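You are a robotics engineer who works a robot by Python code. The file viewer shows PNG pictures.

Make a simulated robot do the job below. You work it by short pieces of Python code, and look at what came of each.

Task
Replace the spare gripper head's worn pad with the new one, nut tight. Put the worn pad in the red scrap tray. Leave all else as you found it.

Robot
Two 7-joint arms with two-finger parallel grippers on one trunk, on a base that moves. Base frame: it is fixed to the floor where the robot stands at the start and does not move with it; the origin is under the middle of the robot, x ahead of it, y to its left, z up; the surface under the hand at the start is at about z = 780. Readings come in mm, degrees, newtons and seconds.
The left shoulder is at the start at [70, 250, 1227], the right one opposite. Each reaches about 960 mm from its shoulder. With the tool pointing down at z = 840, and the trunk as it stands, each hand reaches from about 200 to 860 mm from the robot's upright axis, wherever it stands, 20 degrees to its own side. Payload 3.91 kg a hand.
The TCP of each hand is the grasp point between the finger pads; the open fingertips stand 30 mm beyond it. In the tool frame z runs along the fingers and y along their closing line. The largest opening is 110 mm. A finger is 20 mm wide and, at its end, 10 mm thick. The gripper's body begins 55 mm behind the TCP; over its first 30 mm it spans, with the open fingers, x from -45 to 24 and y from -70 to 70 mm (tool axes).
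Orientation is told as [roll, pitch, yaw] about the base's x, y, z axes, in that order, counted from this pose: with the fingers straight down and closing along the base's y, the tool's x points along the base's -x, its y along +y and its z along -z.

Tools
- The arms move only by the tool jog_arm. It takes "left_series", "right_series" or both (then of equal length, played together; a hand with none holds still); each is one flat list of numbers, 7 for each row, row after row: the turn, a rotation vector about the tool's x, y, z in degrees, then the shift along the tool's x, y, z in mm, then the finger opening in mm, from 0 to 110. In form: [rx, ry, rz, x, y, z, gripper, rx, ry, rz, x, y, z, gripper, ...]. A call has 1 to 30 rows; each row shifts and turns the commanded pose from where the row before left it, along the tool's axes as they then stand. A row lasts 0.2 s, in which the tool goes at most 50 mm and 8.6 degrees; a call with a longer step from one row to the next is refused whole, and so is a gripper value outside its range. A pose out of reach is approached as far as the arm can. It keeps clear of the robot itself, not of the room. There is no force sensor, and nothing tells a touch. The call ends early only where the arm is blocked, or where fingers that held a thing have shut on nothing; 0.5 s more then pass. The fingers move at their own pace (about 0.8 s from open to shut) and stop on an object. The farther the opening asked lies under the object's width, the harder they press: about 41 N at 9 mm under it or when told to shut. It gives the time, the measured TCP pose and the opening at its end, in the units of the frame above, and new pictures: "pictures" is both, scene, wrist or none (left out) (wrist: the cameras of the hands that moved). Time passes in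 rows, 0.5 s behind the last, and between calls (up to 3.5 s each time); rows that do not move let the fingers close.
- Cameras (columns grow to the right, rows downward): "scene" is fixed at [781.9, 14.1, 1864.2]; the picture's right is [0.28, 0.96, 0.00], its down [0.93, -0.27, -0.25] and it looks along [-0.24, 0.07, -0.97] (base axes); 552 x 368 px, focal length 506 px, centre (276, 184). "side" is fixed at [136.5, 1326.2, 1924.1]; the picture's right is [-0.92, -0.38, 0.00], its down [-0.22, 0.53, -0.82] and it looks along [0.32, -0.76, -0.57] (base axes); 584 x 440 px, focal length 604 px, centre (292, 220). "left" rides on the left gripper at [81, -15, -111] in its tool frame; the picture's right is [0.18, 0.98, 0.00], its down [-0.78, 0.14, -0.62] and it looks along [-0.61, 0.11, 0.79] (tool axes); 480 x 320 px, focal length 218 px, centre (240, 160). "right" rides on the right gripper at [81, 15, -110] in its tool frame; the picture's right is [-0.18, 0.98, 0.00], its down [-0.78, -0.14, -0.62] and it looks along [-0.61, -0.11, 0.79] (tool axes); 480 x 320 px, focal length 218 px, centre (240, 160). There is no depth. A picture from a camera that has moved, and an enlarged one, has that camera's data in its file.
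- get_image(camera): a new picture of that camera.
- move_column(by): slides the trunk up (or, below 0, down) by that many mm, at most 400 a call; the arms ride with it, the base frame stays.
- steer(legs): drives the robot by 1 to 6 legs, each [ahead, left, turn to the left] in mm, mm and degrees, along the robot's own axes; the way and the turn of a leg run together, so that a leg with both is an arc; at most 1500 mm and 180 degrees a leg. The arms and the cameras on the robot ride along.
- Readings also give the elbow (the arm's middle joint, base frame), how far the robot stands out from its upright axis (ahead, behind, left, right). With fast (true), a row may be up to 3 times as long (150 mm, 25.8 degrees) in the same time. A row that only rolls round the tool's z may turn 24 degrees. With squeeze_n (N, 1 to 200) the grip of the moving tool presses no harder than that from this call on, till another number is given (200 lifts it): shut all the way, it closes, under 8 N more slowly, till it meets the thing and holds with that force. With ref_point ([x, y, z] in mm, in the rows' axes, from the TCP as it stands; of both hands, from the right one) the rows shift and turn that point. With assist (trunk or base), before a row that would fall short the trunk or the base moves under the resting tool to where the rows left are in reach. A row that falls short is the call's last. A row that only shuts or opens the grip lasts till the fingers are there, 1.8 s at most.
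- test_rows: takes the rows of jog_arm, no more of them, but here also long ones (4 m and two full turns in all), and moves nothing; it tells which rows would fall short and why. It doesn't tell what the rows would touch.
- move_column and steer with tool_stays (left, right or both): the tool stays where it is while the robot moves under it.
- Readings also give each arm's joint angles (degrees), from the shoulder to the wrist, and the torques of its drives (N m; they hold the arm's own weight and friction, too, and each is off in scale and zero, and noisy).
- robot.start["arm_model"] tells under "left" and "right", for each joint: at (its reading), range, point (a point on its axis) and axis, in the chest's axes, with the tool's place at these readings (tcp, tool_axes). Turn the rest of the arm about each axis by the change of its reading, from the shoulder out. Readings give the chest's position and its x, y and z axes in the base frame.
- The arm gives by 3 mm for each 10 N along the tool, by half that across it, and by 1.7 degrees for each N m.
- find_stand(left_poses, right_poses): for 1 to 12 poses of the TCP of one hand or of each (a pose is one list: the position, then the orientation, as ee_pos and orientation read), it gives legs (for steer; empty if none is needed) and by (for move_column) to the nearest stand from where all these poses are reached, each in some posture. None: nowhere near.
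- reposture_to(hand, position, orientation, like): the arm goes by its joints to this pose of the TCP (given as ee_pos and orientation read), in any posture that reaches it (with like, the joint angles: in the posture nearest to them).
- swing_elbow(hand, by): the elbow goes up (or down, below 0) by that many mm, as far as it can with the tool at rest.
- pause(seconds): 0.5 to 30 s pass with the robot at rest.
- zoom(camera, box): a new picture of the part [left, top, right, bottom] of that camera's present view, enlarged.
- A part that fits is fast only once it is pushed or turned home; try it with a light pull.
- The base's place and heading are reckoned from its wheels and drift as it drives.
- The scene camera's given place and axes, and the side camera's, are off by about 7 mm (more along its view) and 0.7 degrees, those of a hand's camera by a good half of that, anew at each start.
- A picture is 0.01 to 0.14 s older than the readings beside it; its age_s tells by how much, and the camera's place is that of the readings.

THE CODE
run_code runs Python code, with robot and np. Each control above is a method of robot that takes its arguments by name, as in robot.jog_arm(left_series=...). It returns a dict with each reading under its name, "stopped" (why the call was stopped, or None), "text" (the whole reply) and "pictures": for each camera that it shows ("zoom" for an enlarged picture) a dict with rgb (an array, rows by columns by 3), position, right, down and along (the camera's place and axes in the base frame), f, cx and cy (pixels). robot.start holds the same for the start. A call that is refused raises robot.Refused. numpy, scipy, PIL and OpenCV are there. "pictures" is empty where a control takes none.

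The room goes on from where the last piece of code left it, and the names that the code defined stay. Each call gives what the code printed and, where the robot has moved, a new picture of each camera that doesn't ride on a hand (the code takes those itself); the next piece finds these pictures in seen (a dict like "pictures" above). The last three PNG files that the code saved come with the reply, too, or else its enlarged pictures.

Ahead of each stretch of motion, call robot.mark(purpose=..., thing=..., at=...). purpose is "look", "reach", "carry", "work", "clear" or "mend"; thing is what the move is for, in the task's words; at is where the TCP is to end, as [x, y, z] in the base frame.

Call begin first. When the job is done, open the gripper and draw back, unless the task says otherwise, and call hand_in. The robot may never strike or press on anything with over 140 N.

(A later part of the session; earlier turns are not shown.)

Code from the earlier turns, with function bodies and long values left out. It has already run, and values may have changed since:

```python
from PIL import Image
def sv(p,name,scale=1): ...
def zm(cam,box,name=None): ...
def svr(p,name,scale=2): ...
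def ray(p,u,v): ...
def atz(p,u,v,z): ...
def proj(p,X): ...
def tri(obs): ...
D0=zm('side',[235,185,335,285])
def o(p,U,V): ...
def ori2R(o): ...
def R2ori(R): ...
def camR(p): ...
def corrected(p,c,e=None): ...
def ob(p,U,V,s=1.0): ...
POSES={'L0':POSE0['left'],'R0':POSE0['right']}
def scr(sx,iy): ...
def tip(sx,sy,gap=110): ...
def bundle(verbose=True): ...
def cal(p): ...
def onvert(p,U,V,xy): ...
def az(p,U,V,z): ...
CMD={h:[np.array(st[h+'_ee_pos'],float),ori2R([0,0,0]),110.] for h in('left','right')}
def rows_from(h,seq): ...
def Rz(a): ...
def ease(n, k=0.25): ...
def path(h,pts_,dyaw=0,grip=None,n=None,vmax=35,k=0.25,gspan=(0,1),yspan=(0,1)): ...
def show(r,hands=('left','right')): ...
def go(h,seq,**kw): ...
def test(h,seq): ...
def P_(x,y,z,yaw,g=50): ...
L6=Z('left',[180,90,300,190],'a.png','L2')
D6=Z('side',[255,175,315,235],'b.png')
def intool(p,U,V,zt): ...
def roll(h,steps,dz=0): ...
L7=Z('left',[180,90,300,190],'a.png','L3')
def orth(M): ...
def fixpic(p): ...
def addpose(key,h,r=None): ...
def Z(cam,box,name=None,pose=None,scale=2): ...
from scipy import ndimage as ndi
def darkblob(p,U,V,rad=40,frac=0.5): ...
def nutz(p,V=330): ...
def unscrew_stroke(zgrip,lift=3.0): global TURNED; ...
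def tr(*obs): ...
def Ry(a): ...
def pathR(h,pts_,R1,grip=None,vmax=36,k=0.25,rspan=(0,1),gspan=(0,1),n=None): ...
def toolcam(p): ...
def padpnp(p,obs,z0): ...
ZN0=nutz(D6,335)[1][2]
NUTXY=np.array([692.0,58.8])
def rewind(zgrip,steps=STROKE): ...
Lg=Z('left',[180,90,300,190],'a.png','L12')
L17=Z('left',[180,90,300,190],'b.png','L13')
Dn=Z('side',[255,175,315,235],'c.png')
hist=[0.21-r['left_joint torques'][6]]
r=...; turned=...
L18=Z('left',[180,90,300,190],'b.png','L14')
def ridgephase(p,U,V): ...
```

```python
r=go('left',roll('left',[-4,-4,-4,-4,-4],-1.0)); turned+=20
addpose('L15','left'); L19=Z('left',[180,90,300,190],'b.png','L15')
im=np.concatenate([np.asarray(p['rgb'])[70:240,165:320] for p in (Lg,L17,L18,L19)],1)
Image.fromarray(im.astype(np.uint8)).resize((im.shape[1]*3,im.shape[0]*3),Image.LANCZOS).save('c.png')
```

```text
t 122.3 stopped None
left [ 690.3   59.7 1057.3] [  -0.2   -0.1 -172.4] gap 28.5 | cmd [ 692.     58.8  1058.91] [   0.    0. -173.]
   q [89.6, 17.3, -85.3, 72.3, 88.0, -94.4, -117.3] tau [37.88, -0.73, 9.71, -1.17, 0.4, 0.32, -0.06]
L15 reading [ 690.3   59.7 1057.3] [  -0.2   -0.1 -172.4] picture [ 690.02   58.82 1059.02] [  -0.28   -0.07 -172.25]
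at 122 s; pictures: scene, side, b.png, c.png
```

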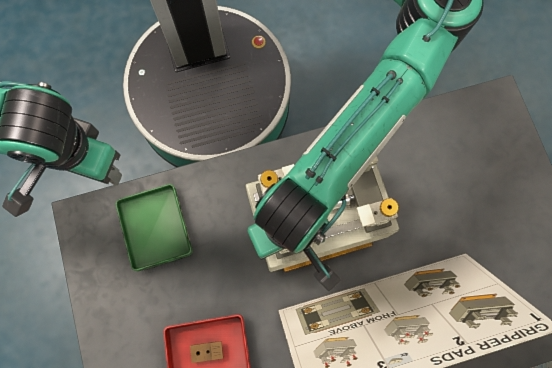

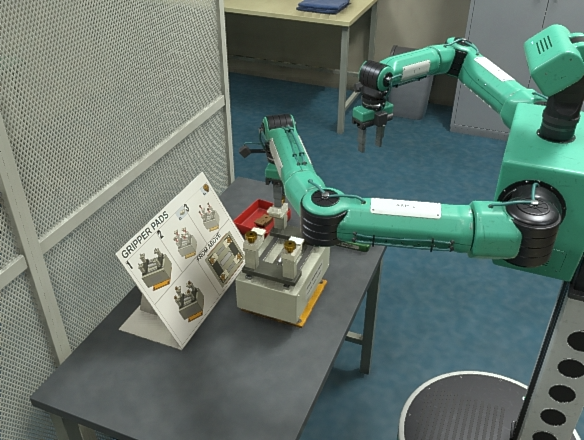

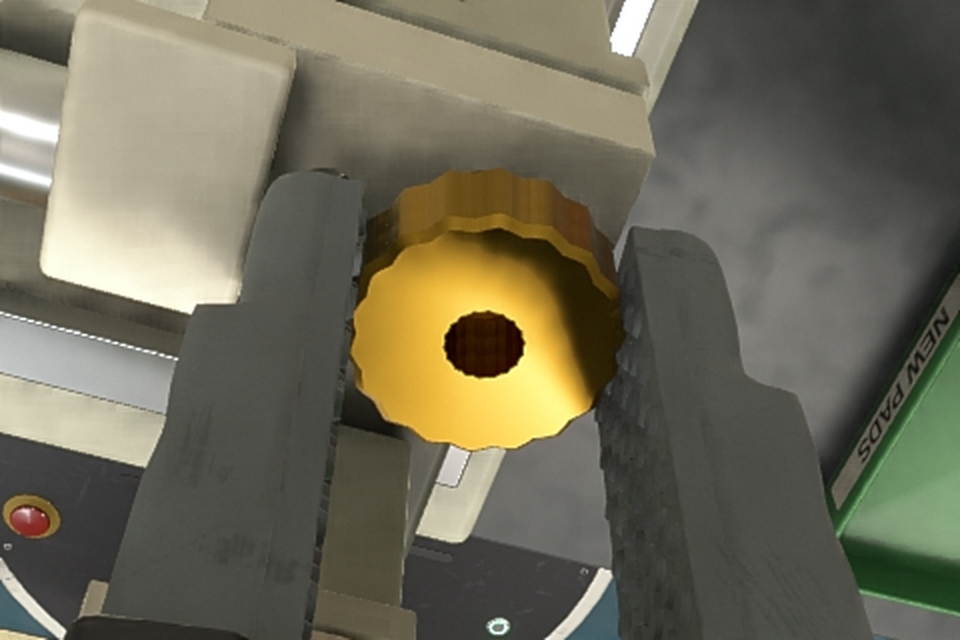

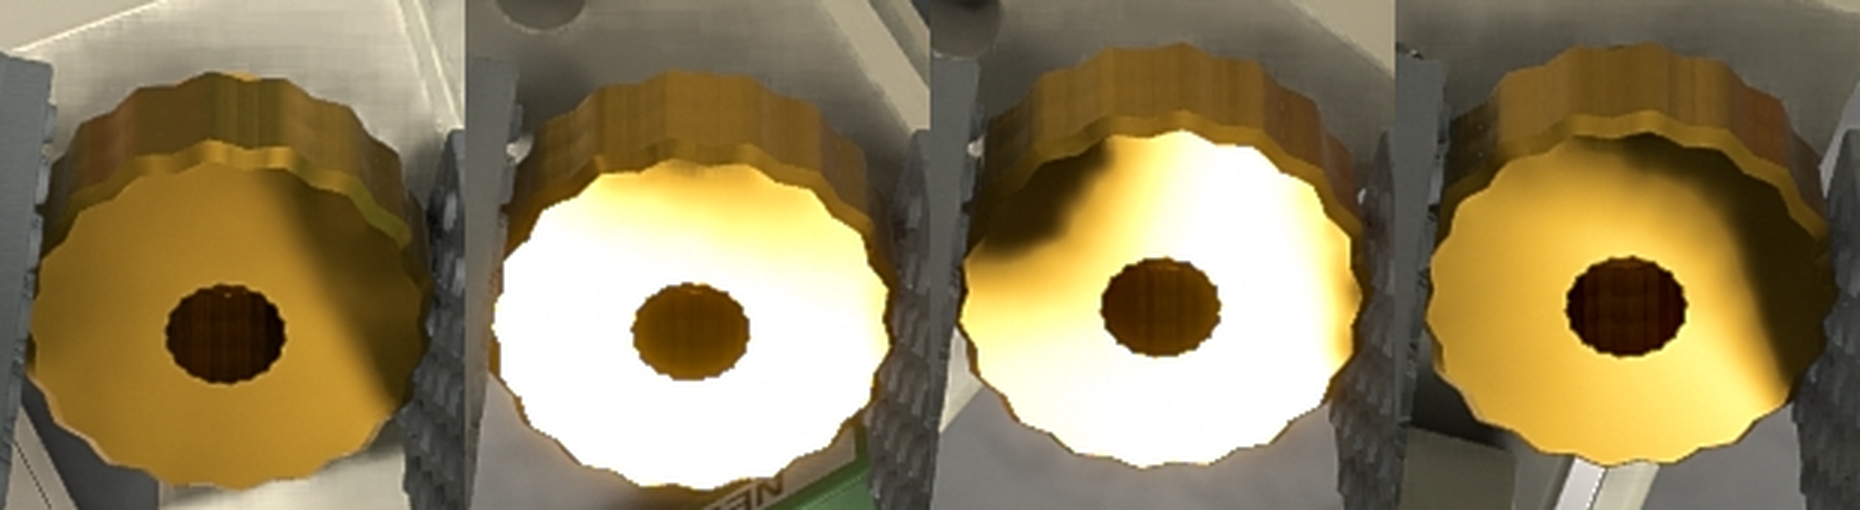

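```python
r=go('left',roll('left',[-3,-3,-3],0)); turned+=9
addpose('L16','left'); L20=Z('left',[180,90,300,190],'b.png','L16')
im=np.concatenate([np.asarray(p['rgb'])[70:240,165:320] for p in (L18,L19,L20)],1)
Image.fromarray(im.astype(np.uint8)).resize((im.shape[1]*3,im.shape[0]*3),Image.LANCZOS).save('c.png')
```

```text
t 123.3 stopped None
left [ 690.1   59.9 1057.1] [ -0.1   0.  178.5] gap 28.8 | cmd [ 692.     58.8  1058.91] [  0.   0. 178.]
   q [89.4, 17.5, -85.0, 72.7, 87.7, -94.3, -126.4] tau [40.82, -1.45, 9.01, -1.02, 0.51, 0.18, -0.25]
L16 reading [ 690.1   59.9 1057.1] [ -0.1   0.  178.5] picture [ 690.23   60.72 1058.92] [  0.02  -0.01 178.55]
at 123 s; pictures: scene, side, b.png, c.png
```

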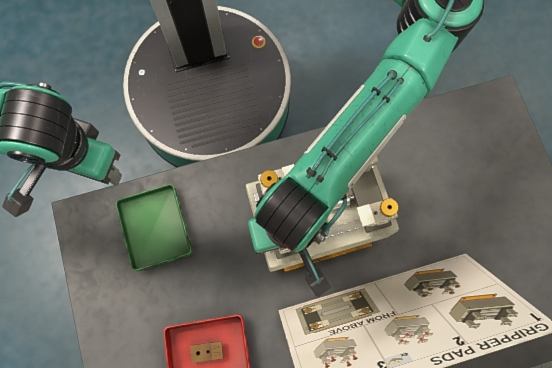

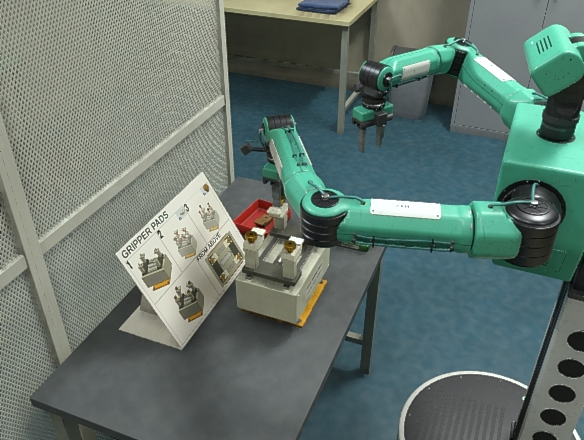

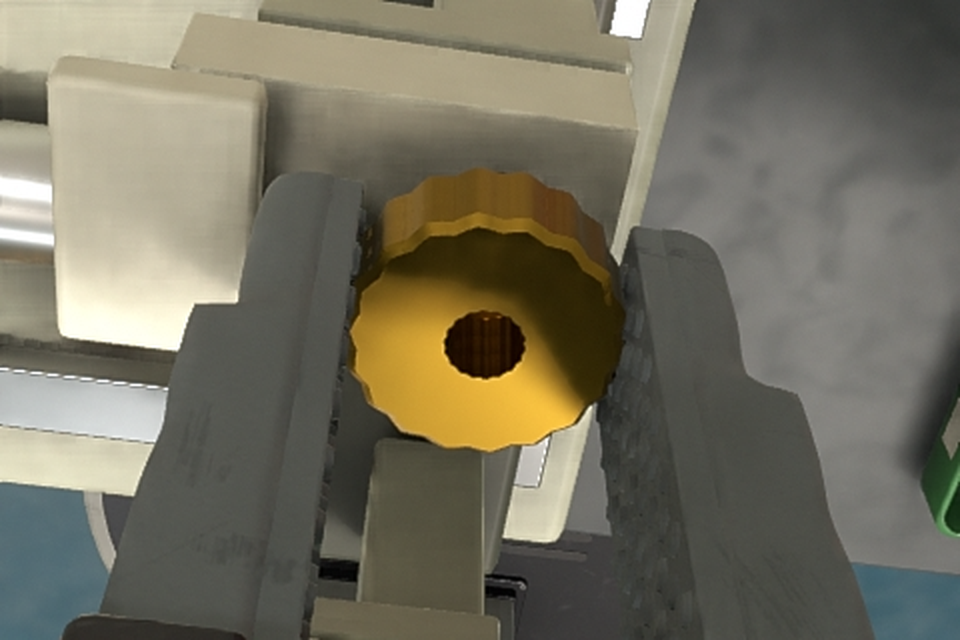

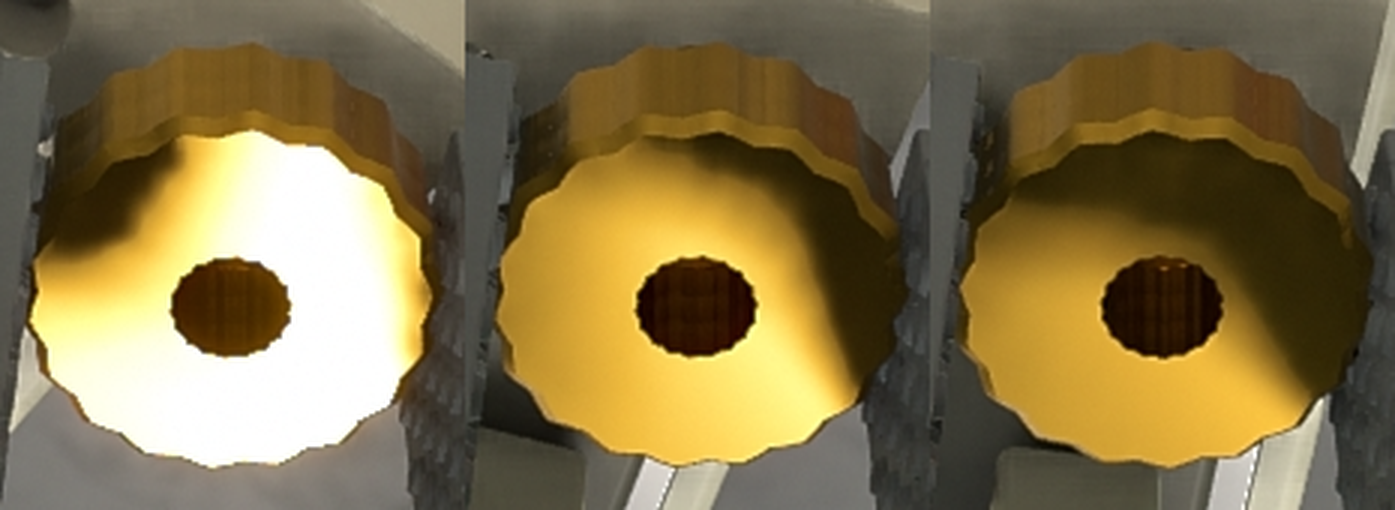

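```python
robot.mark(purpose='clear',thing="the nut",at=[500,265,1140])
t,R,g=CMD['left']
seq0=[(t,R,44)]; CMD['left'][2]=44
seq=seq0+path('left',[(*NUTXY,1090),(660,92,1125),(500,265,1140)],dyaw=60,grip=110,yspan=(0.15,1),gspan=(0.15,0.8),vmax=38)
r=go('left',seq)
Df=Z('side',[255,175,315,235],'a.png')
print(nutz(Df,336),nutz(D6,335))
Sf=Z('scene',[245,135,410,255],'b.png')
Df2=Z('side',[235,185,335,285],'c.png')
print(darkblob(Df2,537,113,26),darkblob(D0,537,113,26))
show(r)
```

```text
t 126.9 stopped None
left [ 499.8  267.2 1137.9] [   0.    -0.1 -122.2] gap 109.6 | cmd [ 500.  265. 1140.] [   0.    0. -122.]
   q [95.7, 56.9, -80.1, 117.0, 99.5, -101.5, -60.9] tau [25.1, 0.43, 8.97, -2.44, 0.36, -0.02, 0.21]
((np.float64(506.2585029985879), np.float64(336.1271654633372), np.int64(220)), array([ 690.91,   59.43, 1042.87])) ((np.float64(505.8882719323767), np.float64(336.1067095950518), np.int64(215)), array([ 690.97,   59.45, 1042.88]))
(np.float64(537.4195572158199), np.float64(113.7682036943475), np.int64(72)) (np.float64(537.4971157845664), np.float64(113.53723601176233), np.int64(73))
t 126.9 stopped None
left [ 499.8  267.2 1137.9] [   0.    -0.1 -122.2] gap 109.6 | cmd [ 500.  265. 1140.] [   0.    0. -122.]
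   q [95.7, 56.9, -80.1, 117.0, 99.5, -101.5, -60.9] tau [25.1, 0.43, 8.97, -2.44, 0.36, -0.02, 0.21]
right [ 518.8 -200.3 1131.9] [ -0.1  -0.1 145.7] gap 52.3 | cmd [ 520. -200. 1130.] [  0.     0.   145.42]
   q [102.3, 47.4, -90.0, 113.4, -78.8, 94.8, 100.9] tau [22.37, -1.94, 9.33, -1.25, -0.02, 0.23, 0.11]
at 127 s; pictures: scene, side, a.png, b.png, c.png
```

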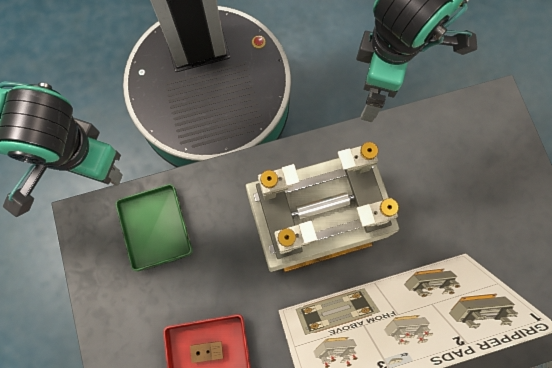

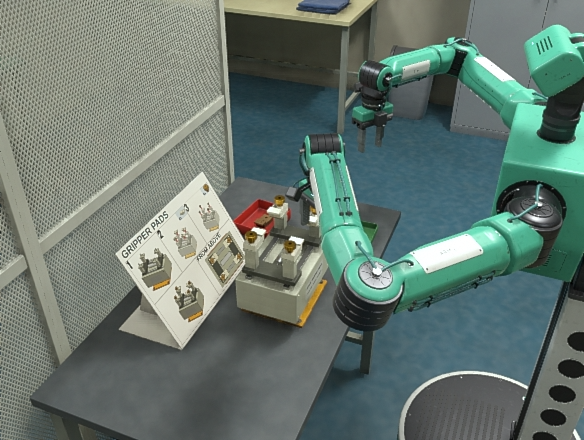

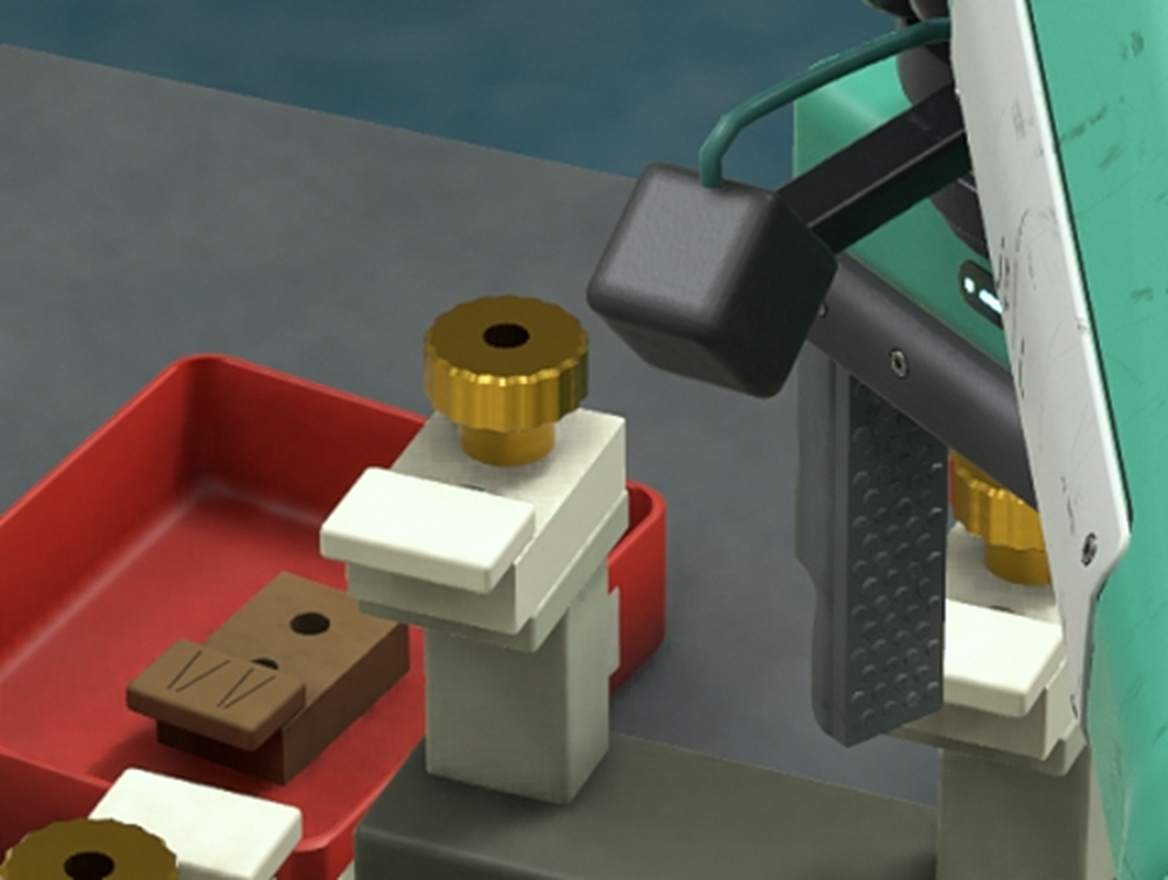

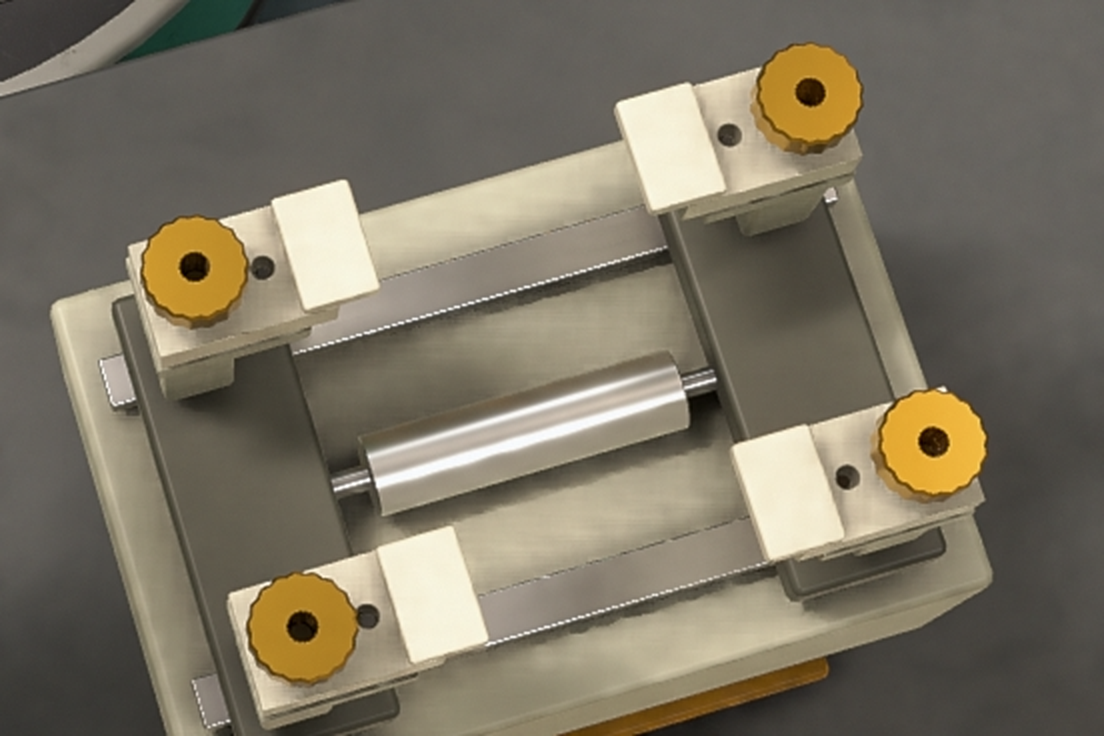

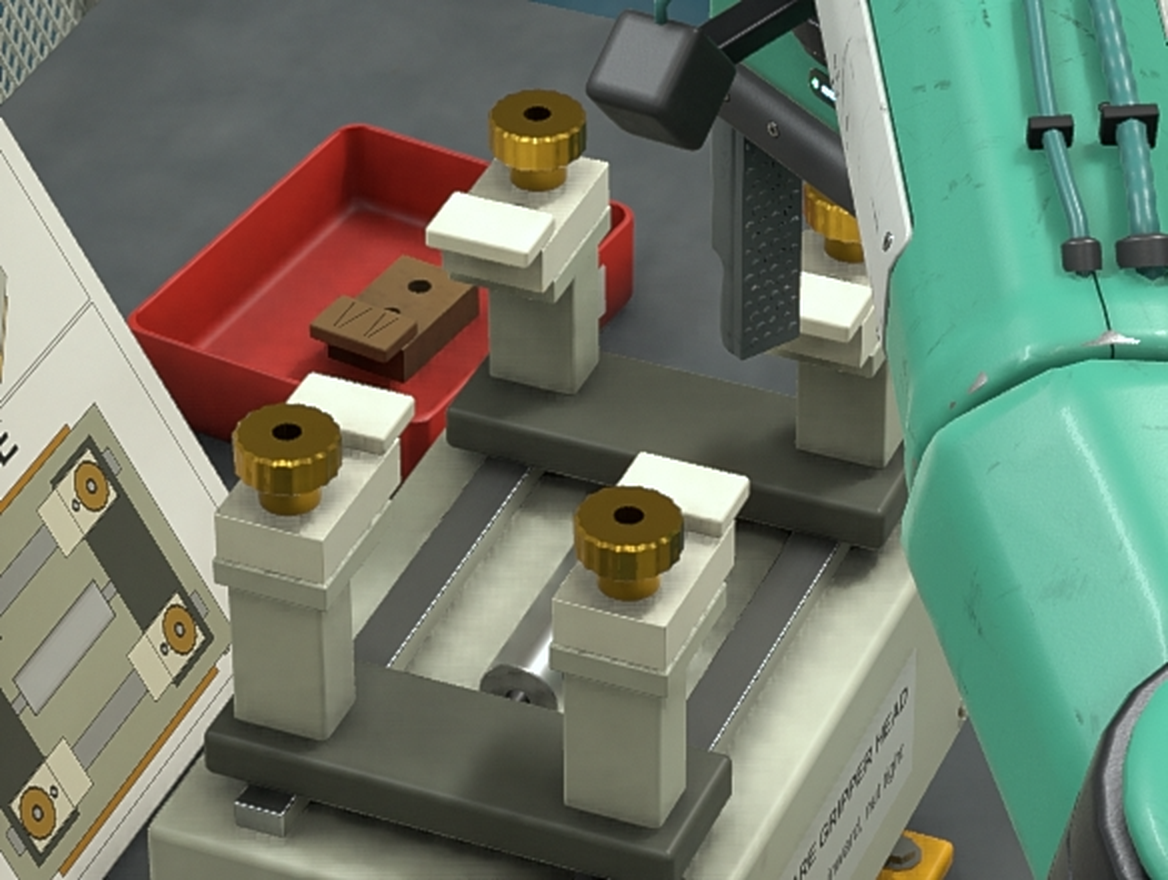

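Request:
hand_in()

```text
Handed in.
```

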